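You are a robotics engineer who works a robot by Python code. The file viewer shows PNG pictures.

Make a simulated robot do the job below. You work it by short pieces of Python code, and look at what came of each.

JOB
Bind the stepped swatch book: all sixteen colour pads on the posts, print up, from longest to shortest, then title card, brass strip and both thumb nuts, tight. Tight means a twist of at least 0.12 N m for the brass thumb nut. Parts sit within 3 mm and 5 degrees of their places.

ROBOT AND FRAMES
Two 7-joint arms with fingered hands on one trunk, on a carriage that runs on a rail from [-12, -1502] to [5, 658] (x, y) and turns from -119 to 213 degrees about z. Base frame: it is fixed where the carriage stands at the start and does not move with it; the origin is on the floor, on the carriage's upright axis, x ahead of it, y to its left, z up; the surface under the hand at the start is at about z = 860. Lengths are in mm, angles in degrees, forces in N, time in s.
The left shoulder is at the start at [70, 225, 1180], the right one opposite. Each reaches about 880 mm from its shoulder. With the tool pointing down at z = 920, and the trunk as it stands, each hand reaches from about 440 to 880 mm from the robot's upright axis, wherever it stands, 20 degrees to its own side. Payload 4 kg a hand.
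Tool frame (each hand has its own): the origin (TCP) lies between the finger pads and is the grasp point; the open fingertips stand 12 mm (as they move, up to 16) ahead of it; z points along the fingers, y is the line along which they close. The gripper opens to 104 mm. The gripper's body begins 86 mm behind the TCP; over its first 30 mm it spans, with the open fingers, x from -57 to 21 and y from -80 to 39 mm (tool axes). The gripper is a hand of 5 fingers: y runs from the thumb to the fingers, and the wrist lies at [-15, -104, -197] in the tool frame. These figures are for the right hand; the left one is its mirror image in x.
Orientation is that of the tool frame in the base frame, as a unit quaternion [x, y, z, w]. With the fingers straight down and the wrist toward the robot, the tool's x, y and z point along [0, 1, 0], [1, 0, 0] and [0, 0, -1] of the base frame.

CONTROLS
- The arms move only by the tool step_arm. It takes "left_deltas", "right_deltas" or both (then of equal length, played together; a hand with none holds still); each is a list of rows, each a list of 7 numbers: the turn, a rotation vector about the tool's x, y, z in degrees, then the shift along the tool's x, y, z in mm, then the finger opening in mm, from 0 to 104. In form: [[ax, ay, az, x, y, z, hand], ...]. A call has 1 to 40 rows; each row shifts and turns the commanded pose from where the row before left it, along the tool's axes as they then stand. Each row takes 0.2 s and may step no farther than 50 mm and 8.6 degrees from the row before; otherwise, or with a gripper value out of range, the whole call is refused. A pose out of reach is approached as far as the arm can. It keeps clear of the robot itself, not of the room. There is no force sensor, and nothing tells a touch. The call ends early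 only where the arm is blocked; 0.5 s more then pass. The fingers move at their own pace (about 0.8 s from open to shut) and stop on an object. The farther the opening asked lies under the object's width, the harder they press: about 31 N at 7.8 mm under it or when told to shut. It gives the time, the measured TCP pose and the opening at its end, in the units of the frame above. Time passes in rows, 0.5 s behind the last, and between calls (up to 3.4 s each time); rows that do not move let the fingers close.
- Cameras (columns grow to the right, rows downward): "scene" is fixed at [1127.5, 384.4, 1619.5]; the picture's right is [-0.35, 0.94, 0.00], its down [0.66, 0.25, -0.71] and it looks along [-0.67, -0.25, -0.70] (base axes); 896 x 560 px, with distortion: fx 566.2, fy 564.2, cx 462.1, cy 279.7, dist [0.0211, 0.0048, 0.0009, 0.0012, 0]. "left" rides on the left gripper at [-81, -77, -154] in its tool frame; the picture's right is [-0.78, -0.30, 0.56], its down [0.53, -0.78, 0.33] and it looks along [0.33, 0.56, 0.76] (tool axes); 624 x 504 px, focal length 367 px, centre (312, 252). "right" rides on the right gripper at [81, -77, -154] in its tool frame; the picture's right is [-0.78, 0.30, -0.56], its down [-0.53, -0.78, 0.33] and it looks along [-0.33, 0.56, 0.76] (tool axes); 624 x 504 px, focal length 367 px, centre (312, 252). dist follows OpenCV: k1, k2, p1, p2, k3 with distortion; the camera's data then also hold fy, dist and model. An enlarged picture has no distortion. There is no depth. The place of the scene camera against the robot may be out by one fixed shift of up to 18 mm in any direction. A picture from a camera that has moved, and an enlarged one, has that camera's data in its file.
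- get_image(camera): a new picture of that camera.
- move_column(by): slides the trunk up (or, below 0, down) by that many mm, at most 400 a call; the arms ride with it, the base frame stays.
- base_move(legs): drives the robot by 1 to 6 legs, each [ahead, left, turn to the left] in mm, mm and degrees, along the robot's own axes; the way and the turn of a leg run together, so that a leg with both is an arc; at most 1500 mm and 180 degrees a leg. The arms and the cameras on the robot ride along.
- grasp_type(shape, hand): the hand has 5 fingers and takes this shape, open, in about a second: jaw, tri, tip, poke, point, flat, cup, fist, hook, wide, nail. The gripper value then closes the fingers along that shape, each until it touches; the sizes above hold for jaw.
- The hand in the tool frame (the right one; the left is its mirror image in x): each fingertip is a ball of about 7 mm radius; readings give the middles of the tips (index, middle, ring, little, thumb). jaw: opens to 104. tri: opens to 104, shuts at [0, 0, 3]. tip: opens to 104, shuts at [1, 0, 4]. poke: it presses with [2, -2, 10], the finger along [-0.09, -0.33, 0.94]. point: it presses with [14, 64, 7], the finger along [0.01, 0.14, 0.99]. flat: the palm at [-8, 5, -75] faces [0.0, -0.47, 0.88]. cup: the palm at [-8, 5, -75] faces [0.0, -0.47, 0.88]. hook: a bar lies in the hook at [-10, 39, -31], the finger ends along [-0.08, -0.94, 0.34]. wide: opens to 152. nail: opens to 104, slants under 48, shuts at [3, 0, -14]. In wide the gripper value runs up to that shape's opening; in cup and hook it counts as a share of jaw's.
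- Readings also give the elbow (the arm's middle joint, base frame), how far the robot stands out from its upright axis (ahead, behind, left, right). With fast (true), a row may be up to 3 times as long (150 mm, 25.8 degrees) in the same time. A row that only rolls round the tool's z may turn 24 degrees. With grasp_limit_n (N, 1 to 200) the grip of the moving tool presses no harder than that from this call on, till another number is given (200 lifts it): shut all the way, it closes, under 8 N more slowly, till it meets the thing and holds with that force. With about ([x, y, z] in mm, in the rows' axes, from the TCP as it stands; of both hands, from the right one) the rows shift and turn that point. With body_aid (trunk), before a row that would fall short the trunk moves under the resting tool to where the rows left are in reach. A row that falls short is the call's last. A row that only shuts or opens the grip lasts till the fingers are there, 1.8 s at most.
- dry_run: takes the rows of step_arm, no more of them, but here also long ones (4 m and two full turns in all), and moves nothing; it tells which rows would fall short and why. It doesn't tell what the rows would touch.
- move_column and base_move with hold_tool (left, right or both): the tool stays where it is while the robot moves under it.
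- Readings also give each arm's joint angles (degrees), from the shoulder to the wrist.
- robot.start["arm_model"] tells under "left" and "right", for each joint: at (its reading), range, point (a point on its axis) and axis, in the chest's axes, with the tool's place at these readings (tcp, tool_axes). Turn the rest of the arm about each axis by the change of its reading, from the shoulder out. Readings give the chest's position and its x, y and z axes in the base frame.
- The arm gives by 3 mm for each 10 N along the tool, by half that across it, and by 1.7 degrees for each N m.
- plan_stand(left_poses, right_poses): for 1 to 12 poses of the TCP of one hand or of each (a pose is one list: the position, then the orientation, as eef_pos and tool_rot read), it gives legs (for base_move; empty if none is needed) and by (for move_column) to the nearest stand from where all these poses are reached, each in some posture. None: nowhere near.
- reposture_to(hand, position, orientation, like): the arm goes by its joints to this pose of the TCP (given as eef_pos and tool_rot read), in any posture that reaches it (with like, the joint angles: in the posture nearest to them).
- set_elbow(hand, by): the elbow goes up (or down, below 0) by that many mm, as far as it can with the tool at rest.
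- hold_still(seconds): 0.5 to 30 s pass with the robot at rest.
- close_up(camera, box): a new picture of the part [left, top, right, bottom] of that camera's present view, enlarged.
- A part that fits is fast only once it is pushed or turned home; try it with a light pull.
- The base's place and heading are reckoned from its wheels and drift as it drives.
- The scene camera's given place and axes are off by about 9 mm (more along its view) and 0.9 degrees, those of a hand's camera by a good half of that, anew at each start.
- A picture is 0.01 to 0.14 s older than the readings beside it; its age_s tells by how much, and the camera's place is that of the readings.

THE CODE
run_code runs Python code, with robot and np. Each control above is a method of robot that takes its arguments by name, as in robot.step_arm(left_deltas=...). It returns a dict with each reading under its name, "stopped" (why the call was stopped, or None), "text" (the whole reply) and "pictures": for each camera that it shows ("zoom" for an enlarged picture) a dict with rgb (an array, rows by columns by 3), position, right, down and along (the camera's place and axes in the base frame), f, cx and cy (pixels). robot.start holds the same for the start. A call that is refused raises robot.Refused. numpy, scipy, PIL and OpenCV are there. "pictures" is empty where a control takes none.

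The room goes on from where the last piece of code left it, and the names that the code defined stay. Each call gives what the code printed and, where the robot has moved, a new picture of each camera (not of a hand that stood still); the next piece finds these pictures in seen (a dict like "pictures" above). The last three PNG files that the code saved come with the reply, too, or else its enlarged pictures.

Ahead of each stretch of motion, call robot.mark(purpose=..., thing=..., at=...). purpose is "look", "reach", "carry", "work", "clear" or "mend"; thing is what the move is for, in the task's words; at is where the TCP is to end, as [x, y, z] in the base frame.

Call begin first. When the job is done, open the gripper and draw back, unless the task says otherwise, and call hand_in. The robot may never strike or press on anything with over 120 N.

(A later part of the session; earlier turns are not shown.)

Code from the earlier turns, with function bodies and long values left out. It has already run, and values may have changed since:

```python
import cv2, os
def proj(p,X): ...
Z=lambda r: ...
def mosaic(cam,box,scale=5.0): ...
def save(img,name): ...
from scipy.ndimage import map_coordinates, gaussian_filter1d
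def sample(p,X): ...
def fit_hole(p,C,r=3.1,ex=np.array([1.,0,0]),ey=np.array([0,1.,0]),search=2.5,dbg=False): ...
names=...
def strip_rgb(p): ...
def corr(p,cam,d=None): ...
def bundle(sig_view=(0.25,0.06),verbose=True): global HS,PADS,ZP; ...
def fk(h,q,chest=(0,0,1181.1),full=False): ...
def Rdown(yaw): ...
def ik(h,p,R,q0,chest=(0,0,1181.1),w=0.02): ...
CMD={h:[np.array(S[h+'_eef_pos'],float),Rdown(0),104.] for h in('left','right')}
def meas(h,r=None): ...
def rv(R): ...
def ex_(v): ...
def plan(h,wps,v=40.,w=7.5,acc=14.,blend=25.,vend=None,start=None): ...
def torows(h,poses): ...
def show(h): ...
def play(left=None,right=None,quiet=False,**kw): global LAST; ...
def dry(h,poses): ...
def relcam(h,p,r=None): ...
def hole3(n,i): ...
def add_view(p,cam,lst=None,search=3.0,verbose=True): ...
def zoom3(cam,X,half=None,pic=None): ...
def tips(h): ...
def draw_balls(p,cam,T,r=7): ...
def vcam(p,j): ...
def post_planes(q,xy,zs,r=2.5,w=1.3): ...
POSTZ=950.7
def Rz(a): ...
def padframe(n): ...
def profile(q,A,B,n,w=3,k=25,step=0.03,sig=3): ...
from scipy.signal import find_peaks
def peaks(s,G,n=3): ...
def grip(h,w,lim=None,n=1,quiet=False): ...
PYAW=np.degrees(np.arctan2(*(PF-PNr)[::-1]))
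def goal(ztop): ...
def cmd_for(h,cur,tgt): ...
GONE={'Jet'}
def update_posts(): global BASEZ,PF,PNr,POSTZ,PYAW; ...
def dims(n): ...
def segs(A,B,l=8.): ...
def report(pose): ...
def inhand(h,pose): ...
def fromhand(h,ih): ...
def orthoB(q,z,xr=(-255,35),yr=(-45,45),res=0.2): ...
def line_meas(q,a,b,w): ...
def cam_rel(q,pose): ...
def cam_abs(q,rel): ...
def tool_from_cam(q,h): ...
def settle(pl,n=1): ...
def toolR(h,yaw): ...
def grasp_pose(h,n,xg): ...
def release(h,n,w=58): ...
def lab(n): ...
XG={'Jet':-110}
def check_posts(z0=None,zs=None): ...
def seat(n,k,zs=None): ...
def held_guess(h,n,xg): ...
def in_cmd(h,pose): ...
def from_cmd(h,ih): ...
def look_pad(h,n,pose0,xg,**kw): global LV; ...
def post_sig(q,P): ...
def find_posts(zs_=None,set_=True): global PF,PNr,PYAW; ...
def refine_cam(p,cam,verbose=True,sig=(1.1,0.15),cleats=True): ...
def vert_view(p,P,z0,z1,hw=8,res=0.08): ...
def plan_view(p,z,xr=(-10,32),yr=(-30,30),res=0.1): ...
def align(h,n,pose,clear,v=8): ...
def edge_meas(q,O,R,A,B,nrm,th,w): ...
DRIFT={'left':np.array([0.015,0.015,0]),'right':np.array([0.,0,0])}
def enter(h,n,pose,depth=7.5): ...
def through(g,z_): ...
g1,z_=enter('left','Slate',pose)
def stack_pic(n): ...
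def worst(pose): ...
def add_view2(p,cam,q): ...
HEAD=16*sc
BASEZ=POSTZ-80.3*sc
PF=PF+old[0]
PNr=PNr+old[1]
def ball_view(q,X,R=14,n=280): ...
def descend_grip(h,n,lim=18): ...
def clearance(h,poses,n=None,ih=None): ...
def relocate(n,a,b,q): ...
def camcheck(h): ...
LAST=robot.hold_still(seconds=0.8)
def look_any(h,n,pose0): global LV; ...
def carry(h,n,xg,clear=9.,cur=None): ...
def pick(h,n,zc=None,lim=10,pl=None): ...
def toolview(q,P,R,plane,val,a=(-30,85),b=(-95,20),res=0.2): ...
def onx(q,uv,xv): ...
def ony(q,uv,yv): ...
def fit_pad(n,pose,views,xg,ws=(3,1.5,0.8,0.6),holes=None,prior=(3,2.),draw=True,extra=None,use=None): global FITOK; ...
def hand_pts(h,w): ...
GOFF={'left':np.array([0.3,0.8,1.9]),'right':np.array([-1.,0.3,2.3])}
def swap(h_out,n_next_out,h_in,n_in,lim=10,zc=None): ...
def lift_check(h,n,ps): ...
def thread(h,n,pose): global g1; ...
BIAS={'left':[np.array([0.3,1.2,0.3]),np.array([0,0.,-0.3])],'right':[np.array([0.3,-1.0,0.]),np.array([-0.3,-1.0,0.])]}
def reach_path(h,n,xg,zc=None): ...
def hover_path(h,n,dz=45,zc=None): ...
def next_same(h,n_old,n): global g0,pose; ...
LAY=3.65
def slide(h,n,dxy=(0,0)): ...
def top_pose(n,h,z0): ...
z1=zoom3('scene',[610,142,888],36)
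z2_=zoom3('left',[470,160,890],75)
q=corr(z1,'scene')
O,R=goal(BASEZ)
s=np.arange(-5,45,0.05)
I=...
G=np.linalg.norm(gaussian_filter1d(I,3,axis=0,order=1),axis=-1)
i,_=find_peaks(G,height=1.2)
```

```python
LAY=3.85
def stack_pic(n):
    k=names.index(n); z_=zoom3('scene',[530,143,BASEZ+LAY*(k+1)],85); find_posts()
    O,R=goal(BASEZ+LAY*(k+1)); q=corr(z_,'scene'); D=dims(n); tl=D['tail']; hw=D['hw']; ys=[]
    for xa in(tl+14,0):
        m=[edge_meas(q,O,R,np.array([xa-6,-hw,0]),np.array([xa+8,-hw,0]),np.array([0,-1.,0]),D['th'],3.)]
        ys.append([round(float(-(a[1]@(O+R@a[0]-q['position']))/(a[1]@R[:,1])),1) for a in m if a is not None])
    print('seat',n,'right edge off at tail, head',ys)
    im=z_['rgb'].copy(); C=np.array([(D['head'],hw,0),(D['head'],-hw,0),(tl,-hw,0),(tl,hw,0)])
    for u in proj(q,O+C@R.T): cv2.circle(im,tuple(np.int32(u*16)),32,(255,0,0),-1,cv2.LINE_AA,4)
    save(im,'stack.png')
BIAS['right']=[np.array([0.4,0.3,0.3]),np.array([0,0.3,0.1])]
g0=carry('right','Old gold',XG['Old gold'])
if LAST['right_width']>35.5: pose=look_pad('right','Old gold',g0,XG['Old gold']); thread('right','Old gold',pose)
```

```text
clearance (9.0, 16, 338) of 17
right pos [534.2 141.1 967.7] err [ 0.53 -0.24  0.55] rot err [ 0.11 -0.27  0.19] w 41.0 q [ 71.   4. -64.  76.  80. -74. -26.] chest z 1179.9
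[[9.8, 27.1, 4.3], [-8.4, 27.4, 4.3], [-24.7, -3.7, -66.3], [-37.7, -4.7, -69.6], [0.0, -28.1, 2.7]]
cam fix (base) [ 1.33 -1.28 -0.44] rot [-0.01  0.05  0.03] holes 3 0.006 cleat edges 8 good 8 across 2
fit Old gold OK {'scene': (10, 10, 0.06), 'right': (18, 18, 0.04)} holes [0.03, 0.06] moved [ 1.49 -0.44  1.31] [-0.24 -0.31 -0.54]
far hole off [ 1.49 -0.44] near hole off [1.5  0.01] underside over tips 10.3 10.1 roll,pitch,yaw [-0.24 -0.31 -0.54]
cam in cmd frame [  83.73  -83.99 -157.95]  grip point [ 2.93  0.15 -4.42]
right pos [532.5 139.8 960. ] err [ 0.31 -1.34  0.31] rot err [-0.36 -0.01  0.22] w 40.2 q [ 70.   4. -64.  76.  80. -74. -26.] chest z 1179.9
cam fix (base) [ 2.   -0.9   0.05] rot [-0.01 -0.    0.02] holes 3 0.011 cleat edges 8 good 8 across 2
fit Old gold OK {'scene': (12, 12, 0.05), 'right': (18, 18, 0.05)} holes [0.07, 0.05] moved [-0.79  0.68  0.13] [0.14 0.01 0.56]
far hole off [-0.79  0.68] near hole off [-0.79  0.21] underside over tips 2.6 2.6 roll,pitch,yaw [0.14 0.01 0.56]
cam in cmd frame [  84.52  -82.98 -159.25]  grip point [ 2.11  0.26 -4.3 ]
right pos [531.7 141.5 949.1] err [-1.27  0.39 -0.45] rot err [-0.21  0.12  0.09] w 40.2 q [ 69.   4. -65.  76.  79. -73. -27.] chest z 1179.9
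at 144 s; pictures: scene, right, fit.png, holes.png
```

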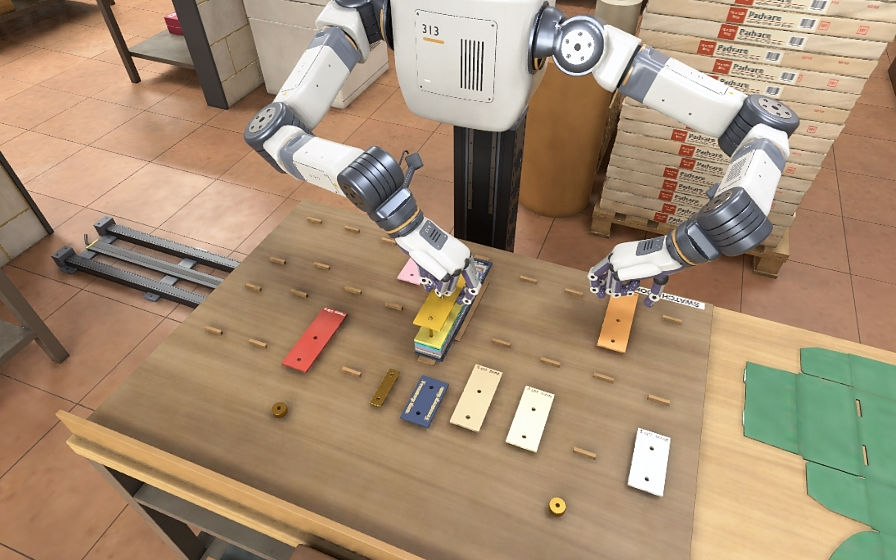

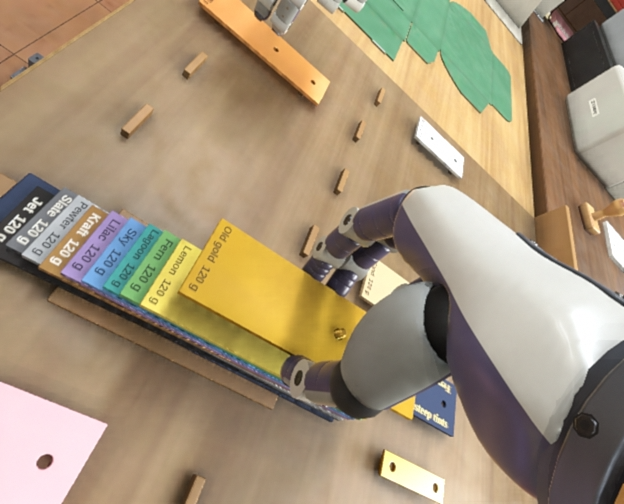

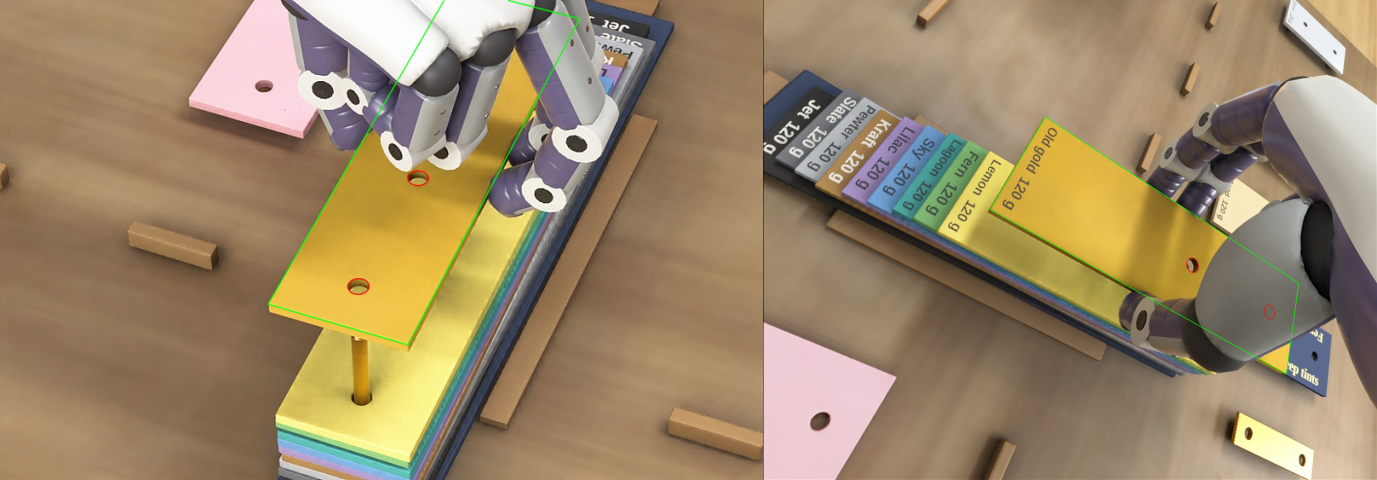

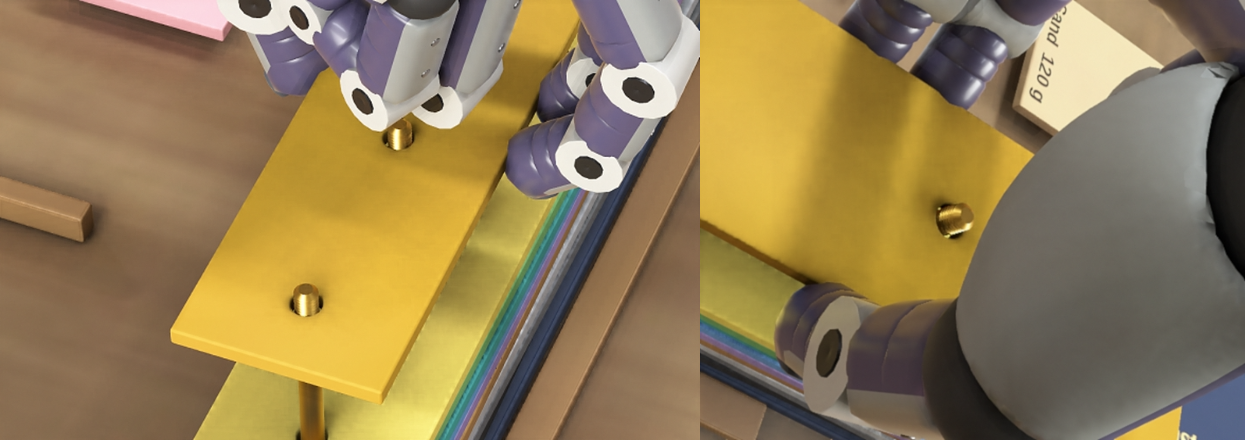

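```python
slide('right','Old gold',(0,0.1)); release('right','Old gold')
def swap(h_out,n_next_out,h_in,n_in,lim=10,zc=None,plo=None):
    plo=plo or hover_path(h_out,n_next_out,zc=zc); c=clearance(h_out,plo); print('clearance',c); assert c[0]>2.5
    g,R=grasp_pose(h_in,n_in,XG[n_in]); p0=CMD[h_in][0]
    pli=plan(h_in,([(g+[0,0,28],R,60)] if np.linalg.norm((g-p0)[:2])>4 else [])+[(g,R,60,16)],v=25,acc=8,blend=14)
    pli=[tuple(CMD[h_in])]*max(0,len(plo)-len(pli))+pli
    robot.mark(purpose='reach',thing=lab(n_in),at=list(map(float,g)))
    r=play(**{h_out:plo,h_in:pli}); e=meas(h_in)[0]-g
    if r['stopped'] or np.abs(e).max()>4 or e[2]>1.6: print('not closing',e); return False
    grip(h_in,34,lim,n=3); print(LAST[h_in+'_fingertips']); GONE.add(n_in); return 39<LAST[h_in+'_width']<45
GOFF['left']=np.array([0.3,0.8,1.4])
ok=swap('right','Poppy','left','Apricot'); stack_pic('Old gold')
ps=look_any('left','Apricot',padframe('Apricot'))
```

```text
right pos [531.1 140.  918. ] err [-1.87 -1.21 -1.86] rot err [-0.21  0.12  0.09] w 40.5 q [ 66.   4. -66.  75.  78. -71. -28.] chest z 1179.9
clearance (7.5, 0, 9)
left pos [417.1 411.5 881.6] err [-0.77 -2.42 -0.49] rot err [ 0.    0.   -0.11] w 59.0 q [ 14.  72. -15.  95. 110. -86. -83.] chest z 1180.2
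right pos [633.  -44.5 927. ] err [-0.11 -1.86 -0.99] rot err [0.   0.11 0.02] w 58.4 q [ 69.  19. -58.  63.  90. -79. -54.] chest z 1180.2
left pos [417.1 411.5 882.1] err [-0.77 -2.42  0.01] rot err [ 0.    0.   -0.11] w 39.6 q [ 14.  72. -15.  95. 110. -86. -83.] chest z 1180.2
[[-8.2, 27.0, 3.8], [8.8, 26.9, 4.1], [24.6, -7.4, -63.4], [35.6, -7.4, -68.6], [-0.2, -27.3, 3.3]]
post shift [-0.35 -1.06] match 0.96; post shift [-0.35 -1.13] match 0.91; gap 47.94 yaw -0.32
seat Old gold right edge off at tail, head [[-1.0], [0.2]]
cam fix (base) [0.34 0.13 0.31] rot [-0.    0.05 -0.02] holes 0 None cleat edges 10 good 10 across 5
fit Apricot OK {'scene': (13, 13, 0.04), 'left': (15, 14, 0.06)} holes [0.03, 0.18] moved [-0.01 -0.35  0.04] [-0.21 -0.27  0.44]
cam in cmd frame [ -83.82  -69.49 -152.15]  grip point [-0.31 -1.65 -5.06] turn [-0.21 -0.27 -0.02]
at 151 s; pictures: scene, right, left, stack.png, fit.png
```

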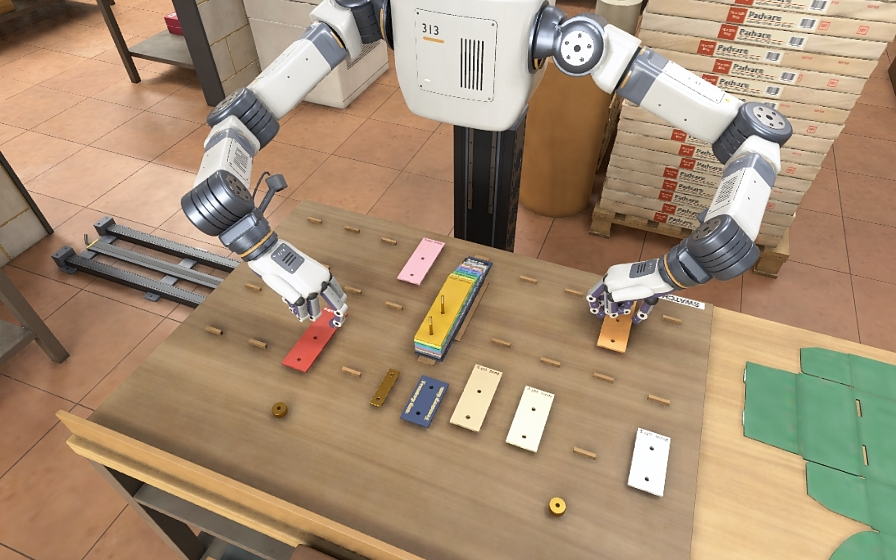

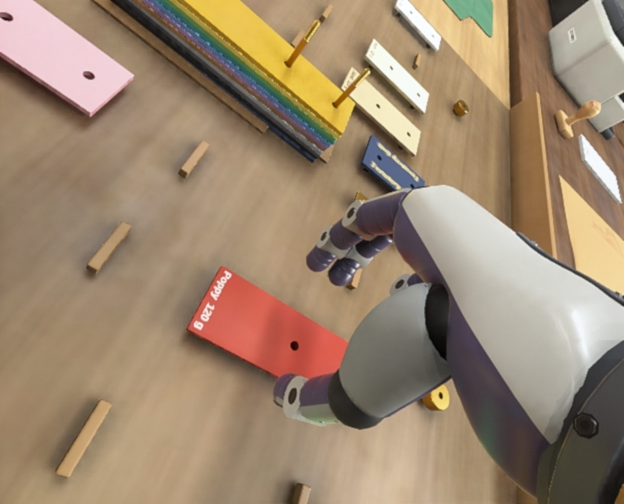

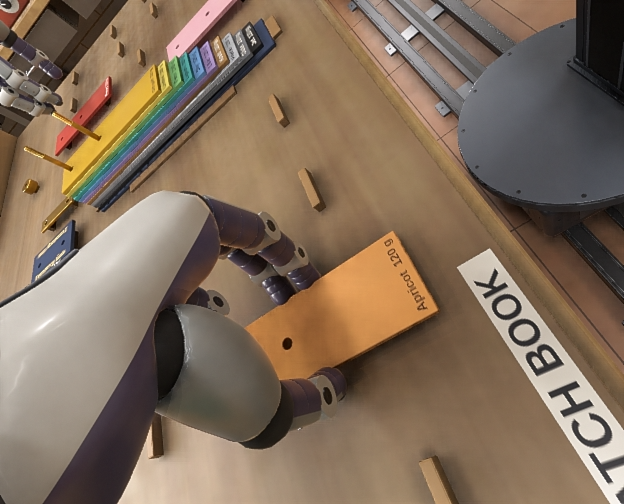

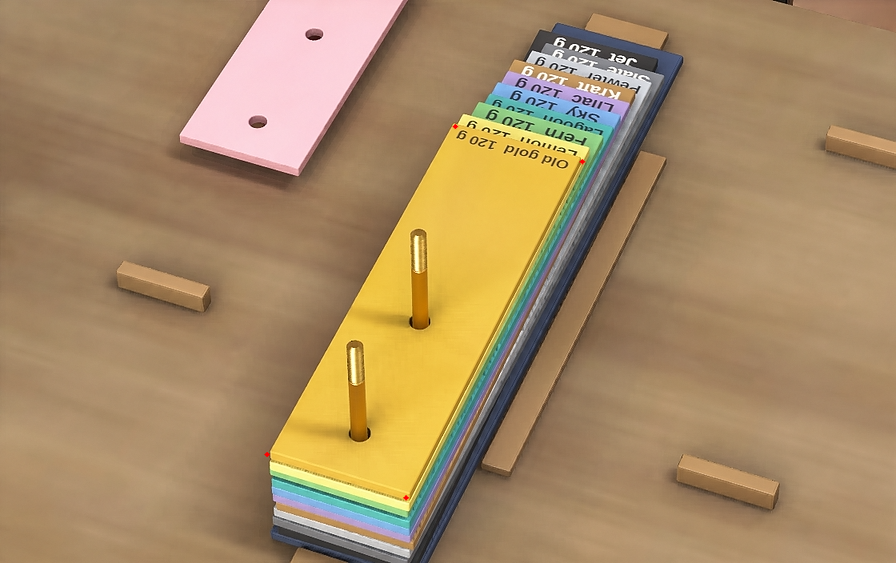

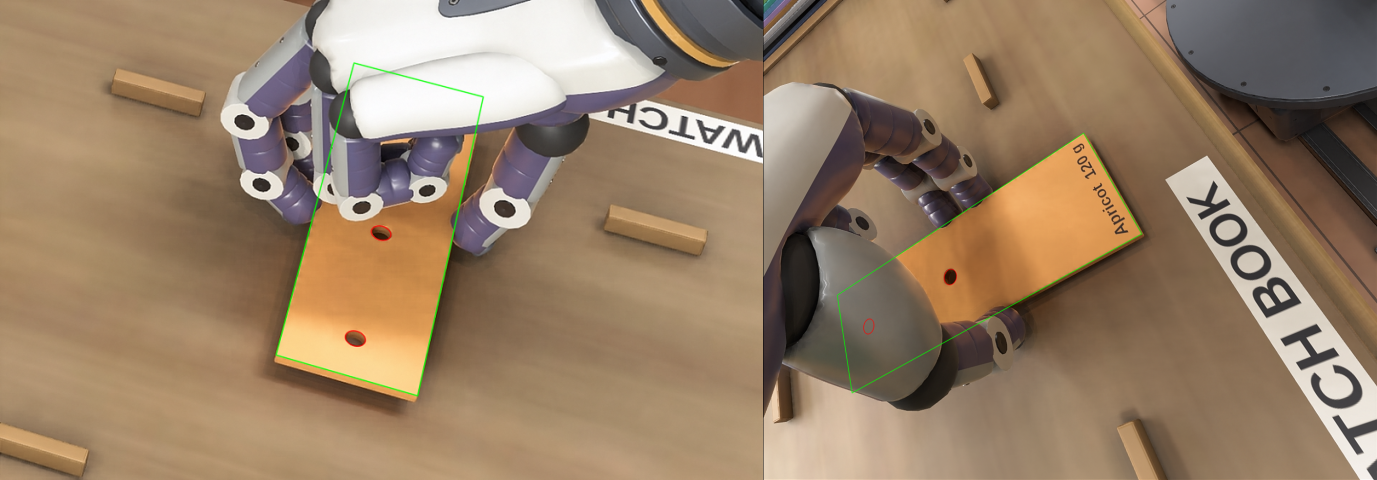

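```python
BIAS['left']=[np.array([0.3,1.2,0.]),np.array([0,1.0,0.2])]
g0=carry('left','Apricot',XG['Apricot'])
if LAST['left_width']>35.5: pose=look_pad('left','Apricot',g0,XG['Apricot']); thread('left','Apricot',pose)
```

```text
clearance (9.0, 14, 329) of 15
left pos [537.4 139.6 967.1] err [ 2.37 -1.35  0.54] rot err [-0.12  0.2  -0.06] w 40.4 q [ 54.  34. -38.  94.  87. -93. -46.] chest z 1180.2
[[-10.4, 27.2, 2.4], [8.8, 26.9, 4.1], [26.5, -5.1, -65.5], [37.3, -5.6, -71.4], [-0.2, -27.3, 3.3]]
cam fix (base) [-0.39 -0.68  0.16] rot [ 0.02 -0.04 -0.05] holes 4 0.01 cleat edges 8 good 8 across 2
fit Apricot OK {'scene': (13, 13, 0.05), 'left': (15, 12, 0.08)} holes [0.03, 0.08] moved [ 2.02 -0.47 -1.75] [-0.4   1.76 -0.04]
far hole off [ 2.02 -0.47] near hole off [ 2.04 -0.43] underside over tips 7.2 8.7 roll,pitch,yaw [-0.4   1.76 -0.04]
cam in cmd frame [ -81.01  -70.6  -153.1 ]  grip point [ 2.05 -0.03 -4.6 ]
left pos [533.2 142.1 959.8] err [0.31 0.75 0.01] rot err [ 0.04  0.13 -0.1 ] w 40.4 q [ 53.  35. -38.  96.  86. -91. -46.] chest z 1180.2
cam fix (base) [-0.53 -0.01  1.49] rot [-0.12 -0.14  0.15] holes 4 0.009 cleat edges 8 good 8 across 2
fit Apricot OK {'scene': (13, 13, 0.04), 'left': (15, 12, 0.06)} holes [0.02, 0.06] moved [-0.47  0.59 -0.52] [-0.3   0.3  -0.07]
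far hole off [-0.47  0.59] near hole off [-0.47  0.64] underside over tips 2.0 2.2 roll,pitch,yaw [-0.3   0.3  -0.07]
cam in cmd frame [ -80.97  -72.   -152.91]  grip point [ 1.71  0.66 -4.73]
left pos [534.8 141.7 950.6] err [1.46 1.03 0.63] rot err [-0.15 -0.04 -0.16] w 40.4 q [ 51.  35. -38.  96.  85. -90. -47.] chest z 1180.2
at 156 s; pictures: scene, left, fit.png, holes.png
```

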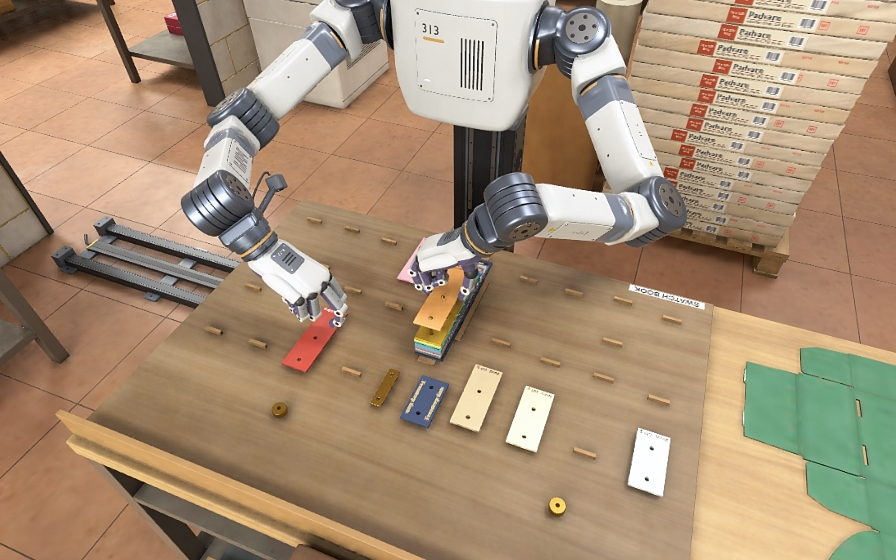

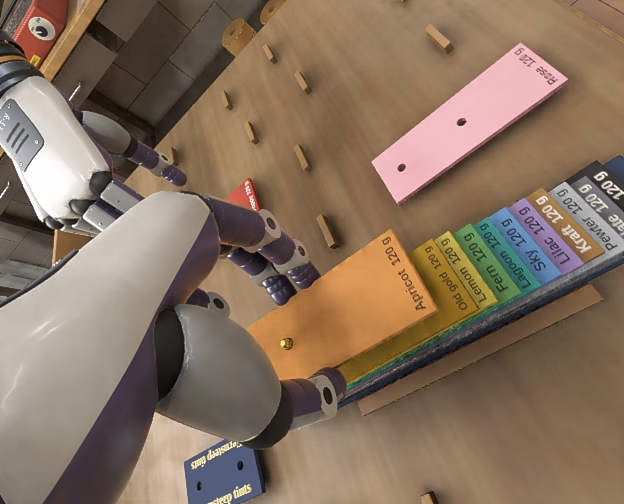

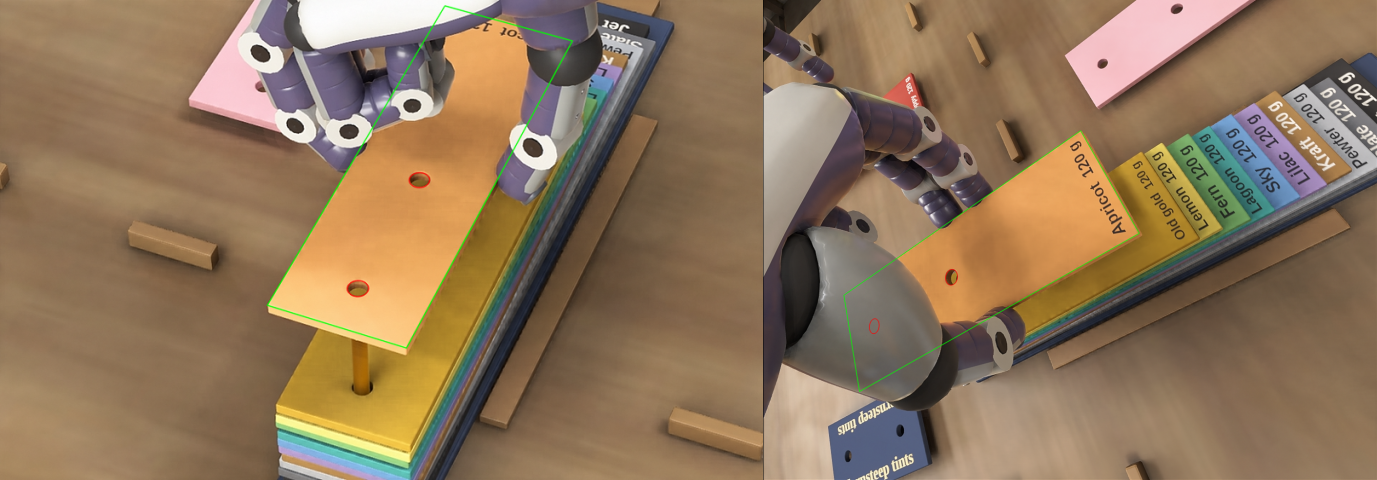

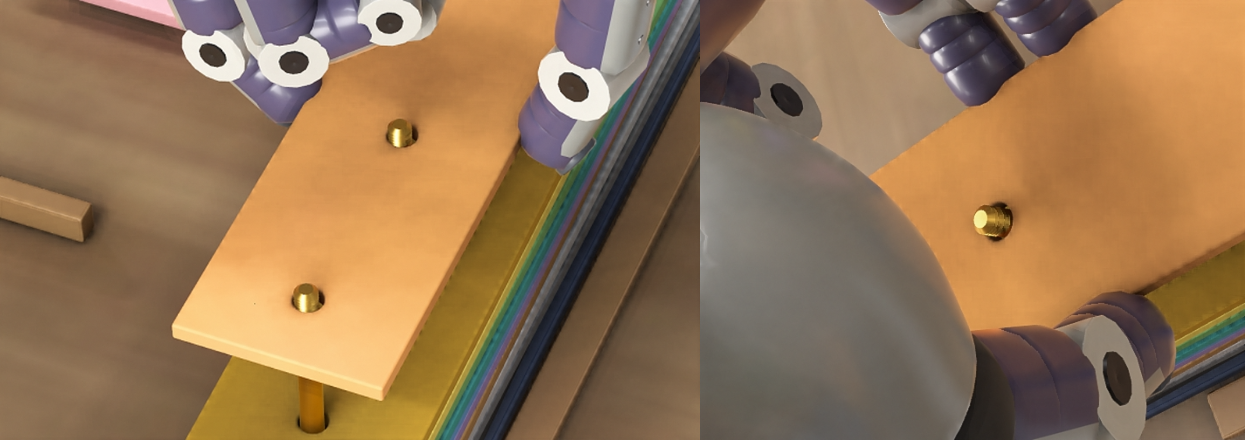

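```python
_fit0=fit_pad
def fit_pad(n,pose,views,xg,**kw):
    D=dims(n); hw,hd=D['hw'],D['head']
    if xg>-60 and 'use' not in kw:
        kw.setdefault('holes',{'scene':[0] if -xg>22 else [],'left':[1],'right':[1]})
        e=min(max(xg+42,-1e9),hd-2)
        if e>=hd-10: e=hd-2
        if e-(xg+24)>5: kw['extra']={'scene':[(s,(0,sg,0)) for sg in(1,-1) for s in segs((e,sg*hw,0),(xg+24,sg*hw,0),6)]}
    return _fit0(n,pose,views,xg,**kw)
XG.update({'Poppy':-52,'Rose':-46,'Sand':-41,'Ivory':-39})
slide('left','Apricot',(0.2,-0.4)); release('left','Apricot')
p0,R0,w0=CMD['left']; zc=POSTZ+34
plo=plan('left',[([p0[0],p0[1],zc],R0,60),([p0[0]+25,p0[1]+70,zc-4],R0,60),([622,295,938],toolR('left',-0.4),60)],v=40,acc=12,blend=14)
ok=swap('left','Sand','right','Poppy',plo=plo); stack_pic('Apricot')
BIAS['right']=[np.array([0.8,0.3,0.5]),np.array([0,0.,0.])]
if ok:
    g0=carry('right','Poppy',XG['Poppy'])
    if LAST['right_width']>35.5: pose=look_pad('right','Poppy',g0,XG['Poppy']); thread('right','Poppy',pose)
```

```text
left pos [534.3 140.8 924.2] err [0.49 0.42 0.89] rot err [-0.15 -0.04 -0.16] w 40.4 q [ 49.  35. -39.  95.  83. -88. -49.] chest z 1180.2
clearance (10.5, 0, 8)
left pos [622.6 295.6 939.1] err [0.6 0.6 1.1] rot err [-0.11  0.23  0.06] w 59.3 q [  62.   36.  -36.   58.   88. -100.  -76.] chest z 1180.2
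right pos [643.5 -43.8 881.8] err [-1.11 -1.09 -1.19] rot err [-0.11  0.11  0.02] w 58.4 q [ 66.  16. -58.  56.  89. -76. -60.] chest z 1180.2
right pos [643.6 -44.  881.6] err [-1.01 -1.29 -1.39] rot err [-0.11  0.11  0.02] w 41.2 q [ 66.  16. -58.  56.  89. -76. -60.] chest z 1180.2
[[8.3, 26.7, 3.6], [-8.8, 27.5, 3.4], [-25.3, -7.3, -62.3], [-36.6, -6.9, -68.1], [0.5, -27.7, 2.6]]
post shift [-0.34 -1.07] match 0.93; post shift [-0.35 -1.14] match 0.86; gap 47.95 yaw -0.33
seat Apricot right edge off at tail, head [[-0.3], [0.0]]
clearance (9.0, 12, 203) of 13
right pos [544.5 140.  965.3] err [-0.28 -1.29 -1.66] rot err [-0.11  0.11 -0.02] w 39.6 q [ 71.   3. -64.  73.  81. -74. -28.] chest z 1180.0
[[8.6, 27.0, 4.4], [-8.2, 27.2, 4.2], [-25.4, -4.0, -65.1], [-36.8, -5.4, -70.9], [0.5, -27.7, 2.6]]
cam fix (base) [1.04 0.19 0.05] rot [-0.05  0.05 -0.01] holes 3 0.035 cleat edges 8 good 8 across 2
fit Poppy OK {'scene': (15, 15, 0.06), 'right': (14, 14, 0.04)} holes [0.11, 0.04] moved [-1.03  0.67 -3.58] [-0.22  2.58  0.63]
far hole off [-1.03  0.67] near hole off [-0.99  0.15] underside over tips 5.4 7.6 roll,pitch,yaw [-0.22  2.58  0.63]
cam in cmd frame [  85.66  -83.34 -157.14]  grip point [ 0.74  0.1  -6.43]
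right pos [545.6 141.4 961.4] err [ 0.05  0.22 -0.25] rot err [ 0.23 -0.06  0.16] w 39.6 q [ 71.   4. -65.  76.  79. -72. -27.] chest z 1179.9
cam fix (base) [ 0.73  0.13 -1.32] rot [0.1  0.29 0.04] holes 1 0.014 cleat edges 8 good 8 across 2
fit Poppy POOR {'scene': (15, 15, 0.07), 'right': (14, 13, 0.07)} holes [0.08, 0.23] moved [-0.09 -0.12  1.13] [ 0.11  0.38 -0.08]
fit Poppy POOR {'scene': (15, 15, 0.06), 'right': (14, 13, 0.07)} holes [0.1, 0.24] moved [-0.08 -0.13  2.48] [ 0.14 -1.12 -0.1 ]
fit Poppy POOR {'scene': (15, 15, 0.04), 'right': (14, 13, 0.08)} holes [0.08, 0.22] moved [-0.08 -0.12 -0.37] [ 0.12  0.37 -0.09]
fit Poppy POOR {'scene': (15, 15, 0.07), 'right': (14, 13, 0.07)} holes [0.09, 0.23] moved [-0.08 -0.12  2.63] [ 0.12  0.37 -0.09]
fit Poppy POOR {'scene': (15, 15, 0.08), 'right': (14, 14, 0.08)} holes [0.07, 0.22] moved [-0.06 -0.11 -0.23] [ 0.1   1.87 -0.09]
fit Poppy POOR {'scene': (15, 15, 0.05), 'right': (14, 13, 0.07)} holes [0.15, 0.28] moved [-0.05 -0.14  3.83] [ 0.11 -2.58 -0.09]
far hole off [-0.12 -0.14] near hole off [-0.12 -0.06] underside over tips 3.6 4.0 roll,pitch,yaw [ 0.12  0.42 -0.09]
cam in cmd frame [  85.67  -83.38 -158.48]  grip point [ 0.9   0.06 -4.91]
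stop for a look
at 166 s; pictures: scene, right, left, stack.png, fit.png
```

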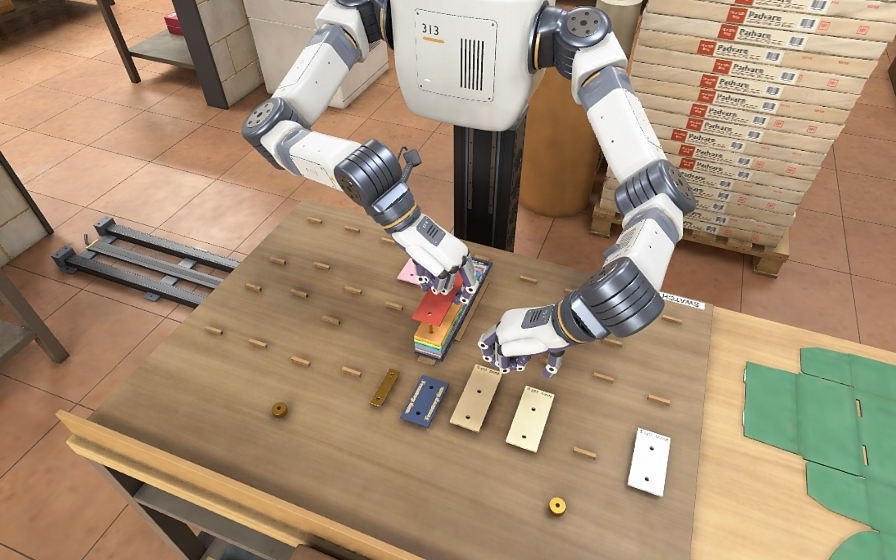

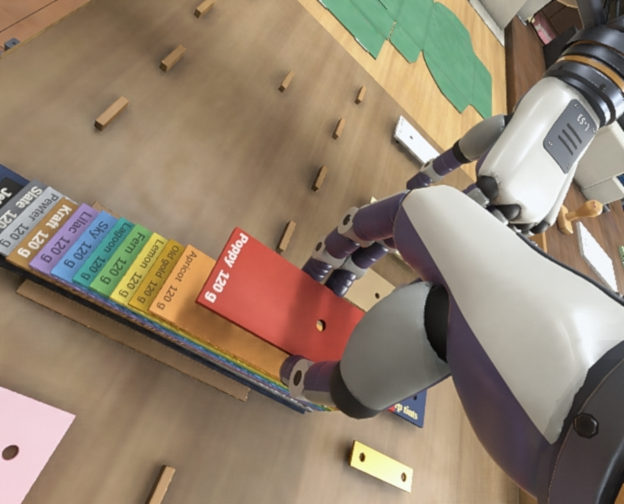

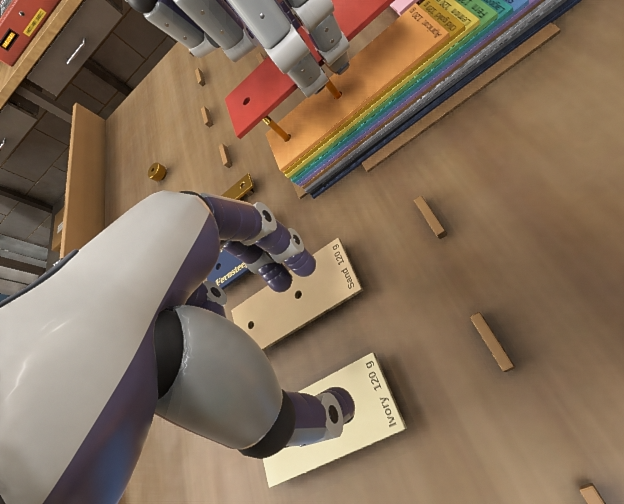

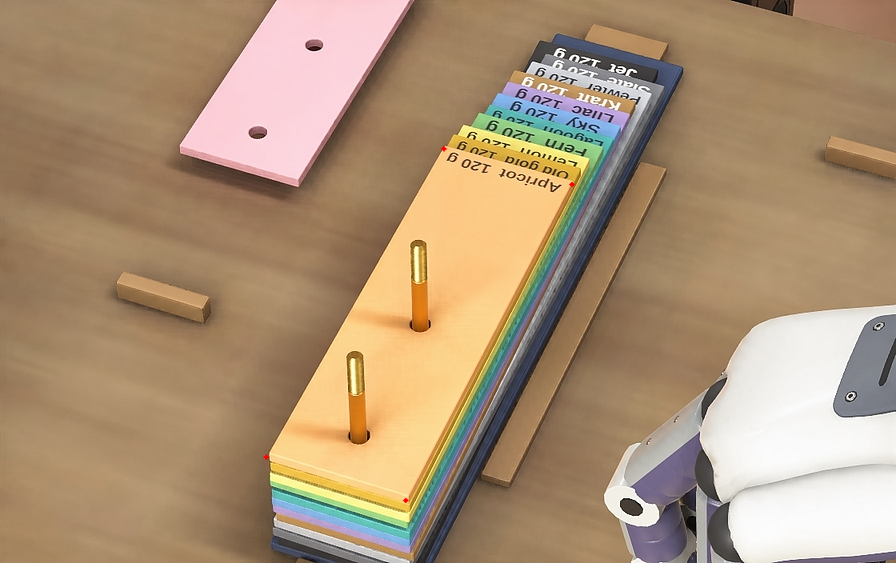

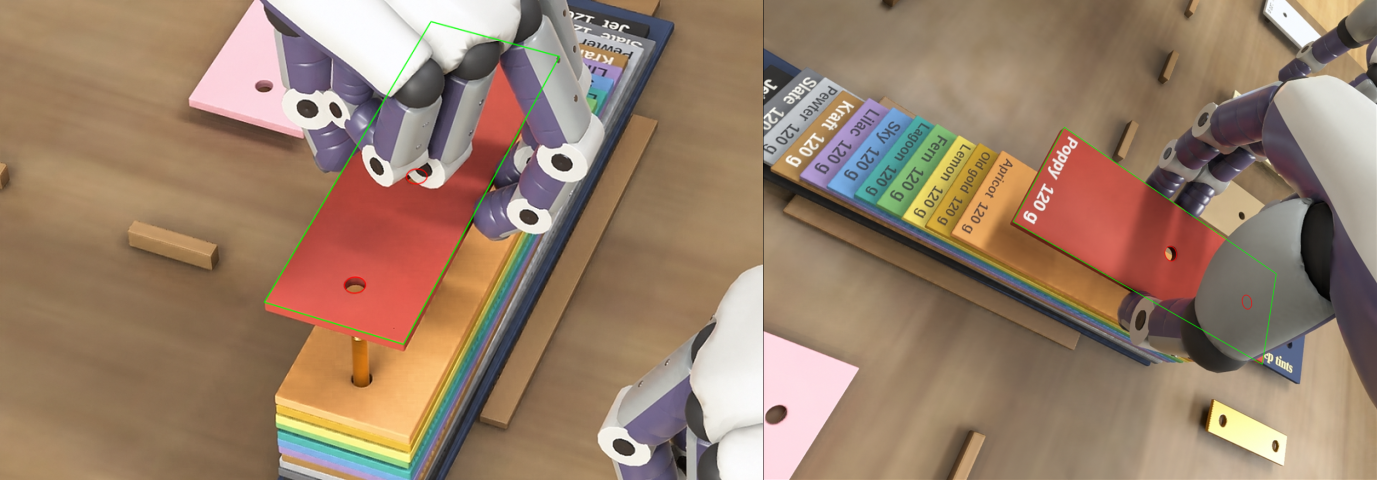

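```python
def do_enter(h,n,pose):
    global g1
    g1,z_=enter(h,n,pose); zh=zoom3(h,[*PNr,POSTZ],90)
    save(np.hstack([cv2.resize(z_['rgb'],(700,440)),cv2.resize(zh['rgb'],(545,440))]),'holes.png')
do_enter('right','Poppy',pose)
```

```text
right pos [545.6 139.6 949.7] err [-0.05 -1.64 -0.46] rot err [-0.12  0.02  0.06] w 40.1 q [ 70.   4. -66.  76.  78. -71. -28.] chest z 1180.0
at 168 s; pictures: scene, right, holes.png
```

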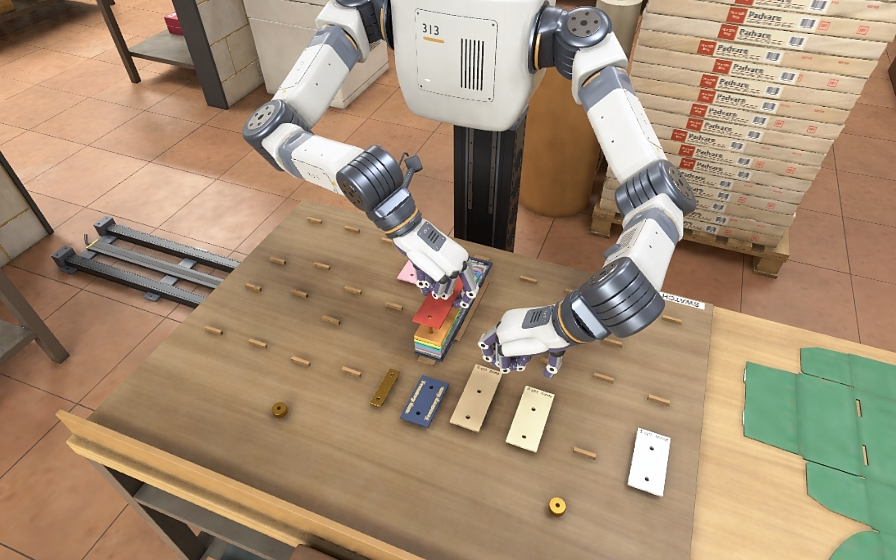

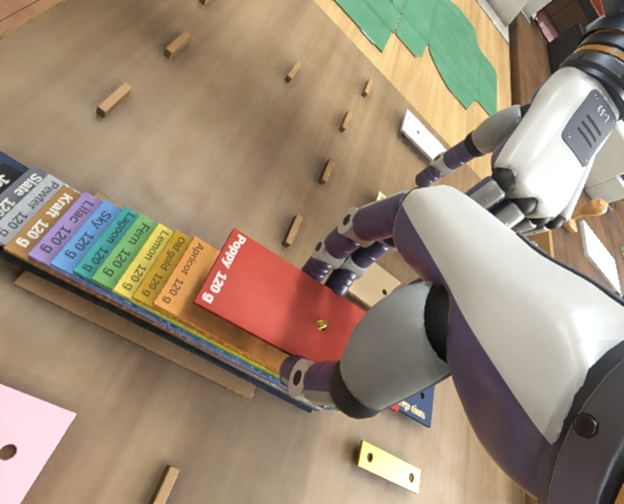

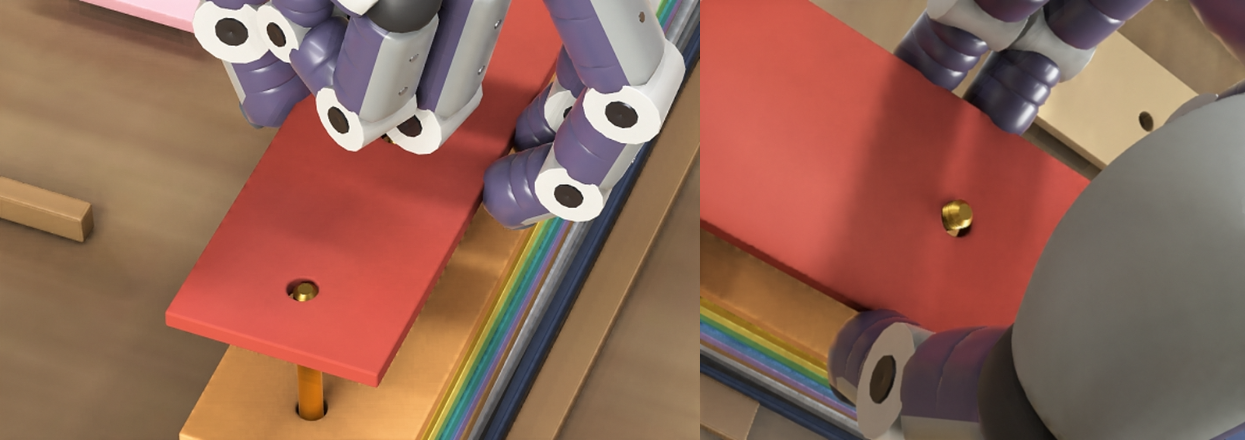

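```python
p,R,w=CMD['right']; play(right=[(p+[0,0.9,-0.5],R,w)],quiet=True) if False else None
k=names.index('Poppy'); p1=np.array([p[0],p[1]+0.9,BASEZ+LAY*k+14.4])
robot.mark(purpose='carry',thing=lab('Poppy'),at=list(map(float,p1)))
play(right=[(p+[0,0.9,-0.7],R,w)]+plan('right',[(p1,R,w)],v=8,acc=4,start=(p+[0,0.9,-0.7],R,w)))
zz=zoom3('scene',[570,142,930],60)
```

```text
right pos [545.8 140.9 926.6] err [ 0.15 -1.24 -0.96] rot err [-0.12  0.02  0.06] w 40.1 q [ 68.   4. -66.  75.  77. -69. -29.] chest z 1179.9
at 169 s; pictures: scene, right, 884_zoom.png
```

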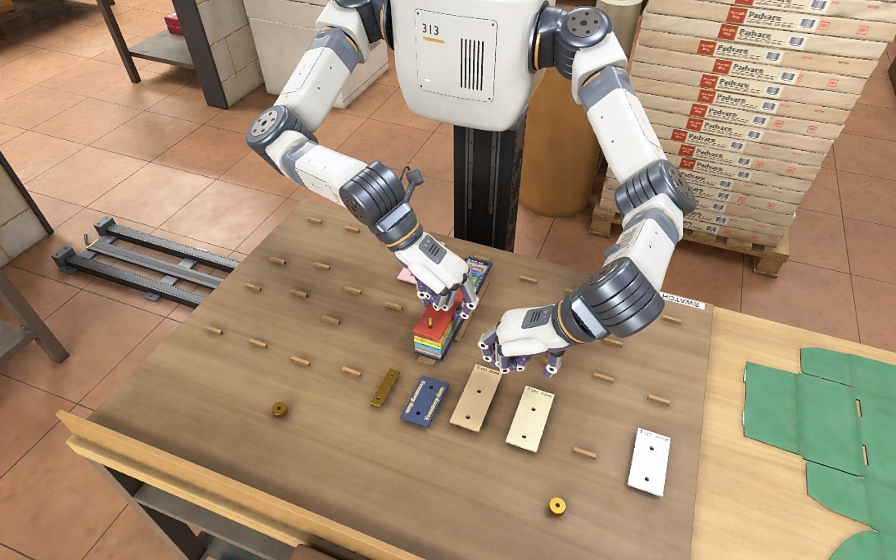

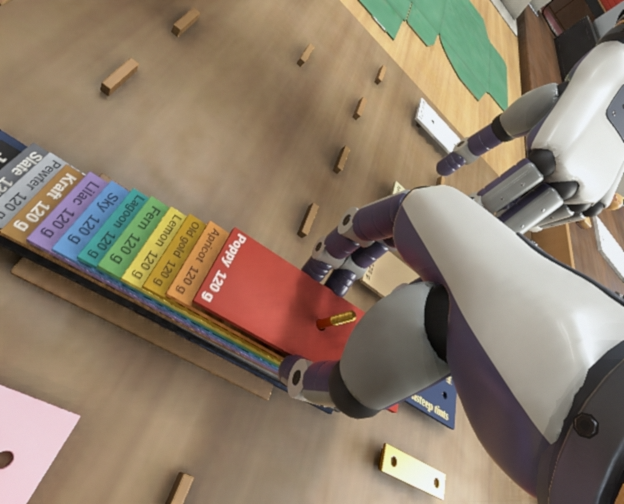

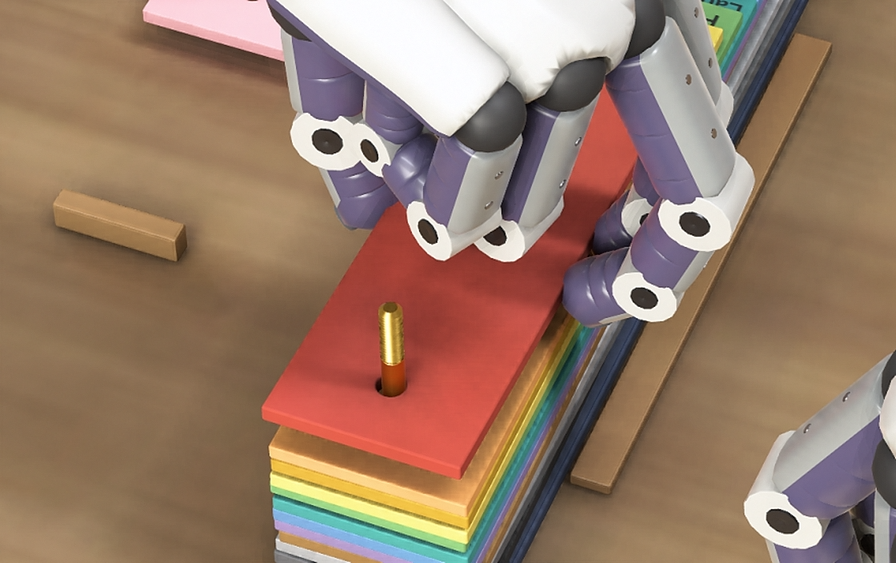

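```python
def thread(h,n,pose):
    global g1
    if not FITOK: print('fit poor: stop'); return None
    if worst(pose)>0.7 or abs(rv(pose[1]@Rz(PYAW).T)).max()>0.7:
        g0=align(h,n,pose,2.5); pose=look_pad(h,n,g0,XG[n])
        if not FITOK or worst(pose)>2.2: print('stop for a look'); globals()['pose']=pose; return None
    globals()['pose']=pose
    do_enter(h,n,pose)
BIAS['right']=[np.array([0.5,0.3,0.2]),np.array([0,0.8,0.2])]
def reach_path(h,n,xg,zc=None):
    g,R=grasp_pose(h,n,xg); p0,R0,w0=CMD[h]; zc=zc or POSTZ+32; d=np.r_[(g-p0)[:2],0]; L=np.linalg.norm(d)
    a=np.array([p0[0],p0[1],zc]); wps=[(a,R0,60)]
    if L>110: wps.append((a+d/L*65-[0,0,4],R0,60))
    wps+=[(g+[0,0,50 if L>110 else 75],R,60),(g,R,60,18)]
    return plan(h,wps,v=40,acc=12,blend=14),g
next_same('right','Poppy','Rose')
```

```text
clearance (16.2, 0, 8)
right pos [410.5  43.9 881.8] err [-0.95  0.07 -1.19] rot err [-0.   -0.34 -0.3 ] w 59.7 q [ 55.  26. -68. 112.  70. -68. -14.] chest z 1181.6
right pos [410.3  44.2 881.9] err [-1.15  0.37 -1.09] rot err [-0.   -0.34 -0.3 ] w 38.5 q [ 55.  26. -68. 112.  70. -68. -14.] chest z 1181.6
[[8.0, 27.6, 4.2], [-9.0, 27.3, 4.2], [-23.9, -7.3, -62.0], [-36.6, -7.7, -68.3], [-0.4, -28.9, 3.0]]
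post shift [-0.31 -0.63] match 0.96; post shift [-0.26 -0.63] match 0.93; gap 47.89 yaw -0.42
seat Poppy right edge off at tail, head [[0.1], [-0.6]]
at 175 s; pictures: scene, right, stack.png
```

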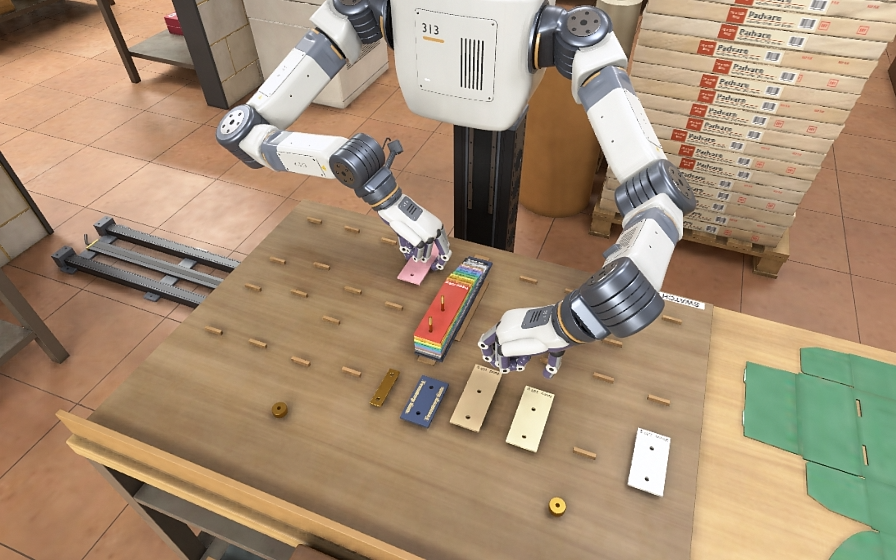

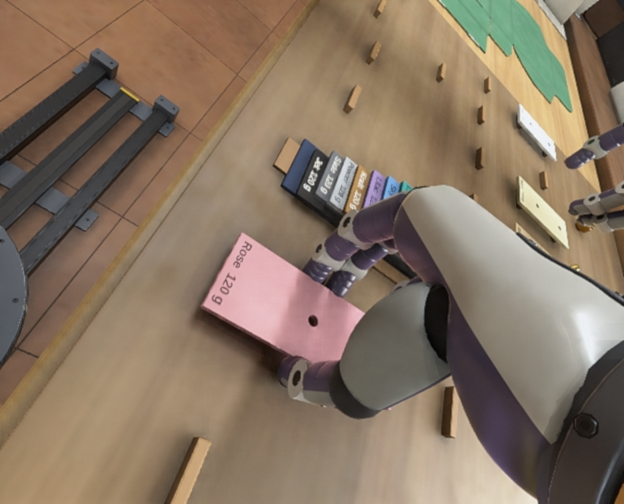

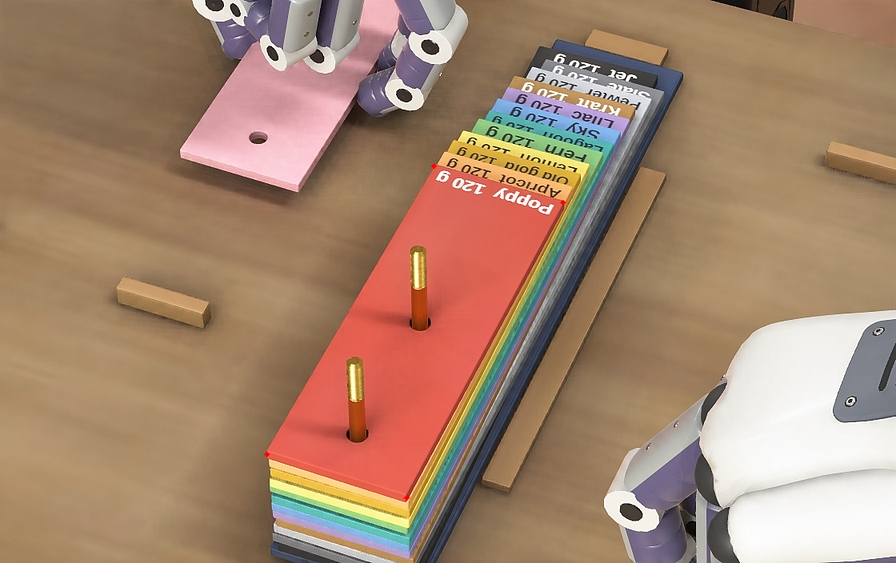

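```python
g0=carry('right','Rose',XG['Rose'])
if LAST['right_width']>35.5: pose=look_pad('right','Rose',g0,XG['Rose']); thread('right','Rose',pose)
```

```text
clearance (9.0, 12, 320) of 13
right pos [552.4 140.7 965.2] err [ 1.31 -1.07 -2.04] rot err [ 0.11 -0.    0.16] w 38.5 q [ 72.   3. -64.  72.  81. -73. -29.] chest z 1179.6
[[8.0, 27.6, 4.2], [-9.0, 27.3, 4.2], [-24.3, -4.7, -64.9], [-36.9, -5.9, -70.6], [-0.4, -28.9, 3.0]]
cam fix (base) [ 0.77 -0.98 -0.11] rot [ 0.07 -0.08  0.06] holes 1 0.008 cleat edges 8 good 8 across 2
fit Rose OK {'scene': (15, 15, 0.03), 'right': (14, 11, 0.11)} holes [0.0, 0.19] moved [ 0.21 -0.66  0.69] [-0.16 -1.62 -0.48]
far hole off [ 0.21 -0.66] near hole off [ 0.24 -0.26] underside over tips 9.7 8.3 roll,pitch,yaw [-0.16 -1.62 -0.48]
cam in cmd frame [  85.01  -83.53 -156.64]  grip point [ 1.84 -0.29 -6.09]
right pos [550.3 141.2 960.8] err [-0.67 -0.82 -0.6 ] rot err [-0.04  0.09 -0.32] w 38.3 q [ 71.   2. -64.  70.  82. -74. -30.] chest z 1179.6
cam fix (base) [ 0.54 -0.43 -0.02] rot [-0.01 -0.03 -0.07] holes 2 0.04 cleat edges 8 good 8 across 2
fit Rose OK {'scene': (15, 15, 0.02), 'right': (14, 11, 0.1)} holes [0.01, 0.12] moved [ 0.15 -0.73  1.76] [-0.13 -0.2  -0.46]
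far hole off [ 0.15 -0.73] near hole off [ 0.16 -0.34] underside over tips 4.3 4.1 roll,pitch,yaw [-0.13 -0.2  -0.46]
cam in cmd frame [  85.36  -82.87 -158.6 ]  grip point [ 1.83 -0.62 -4.54]
right pos [550.7 141.2 948. ] err [-0.12 -1.16 -1.8 ] rot err [-0.29 -0.22 -0.32] w 39.2 q [ 70.   2. -64.  70.  81. -73. -31.] chest z 1179.6
at 180 s; pictures: scene, right, fit.png, holes.png
```

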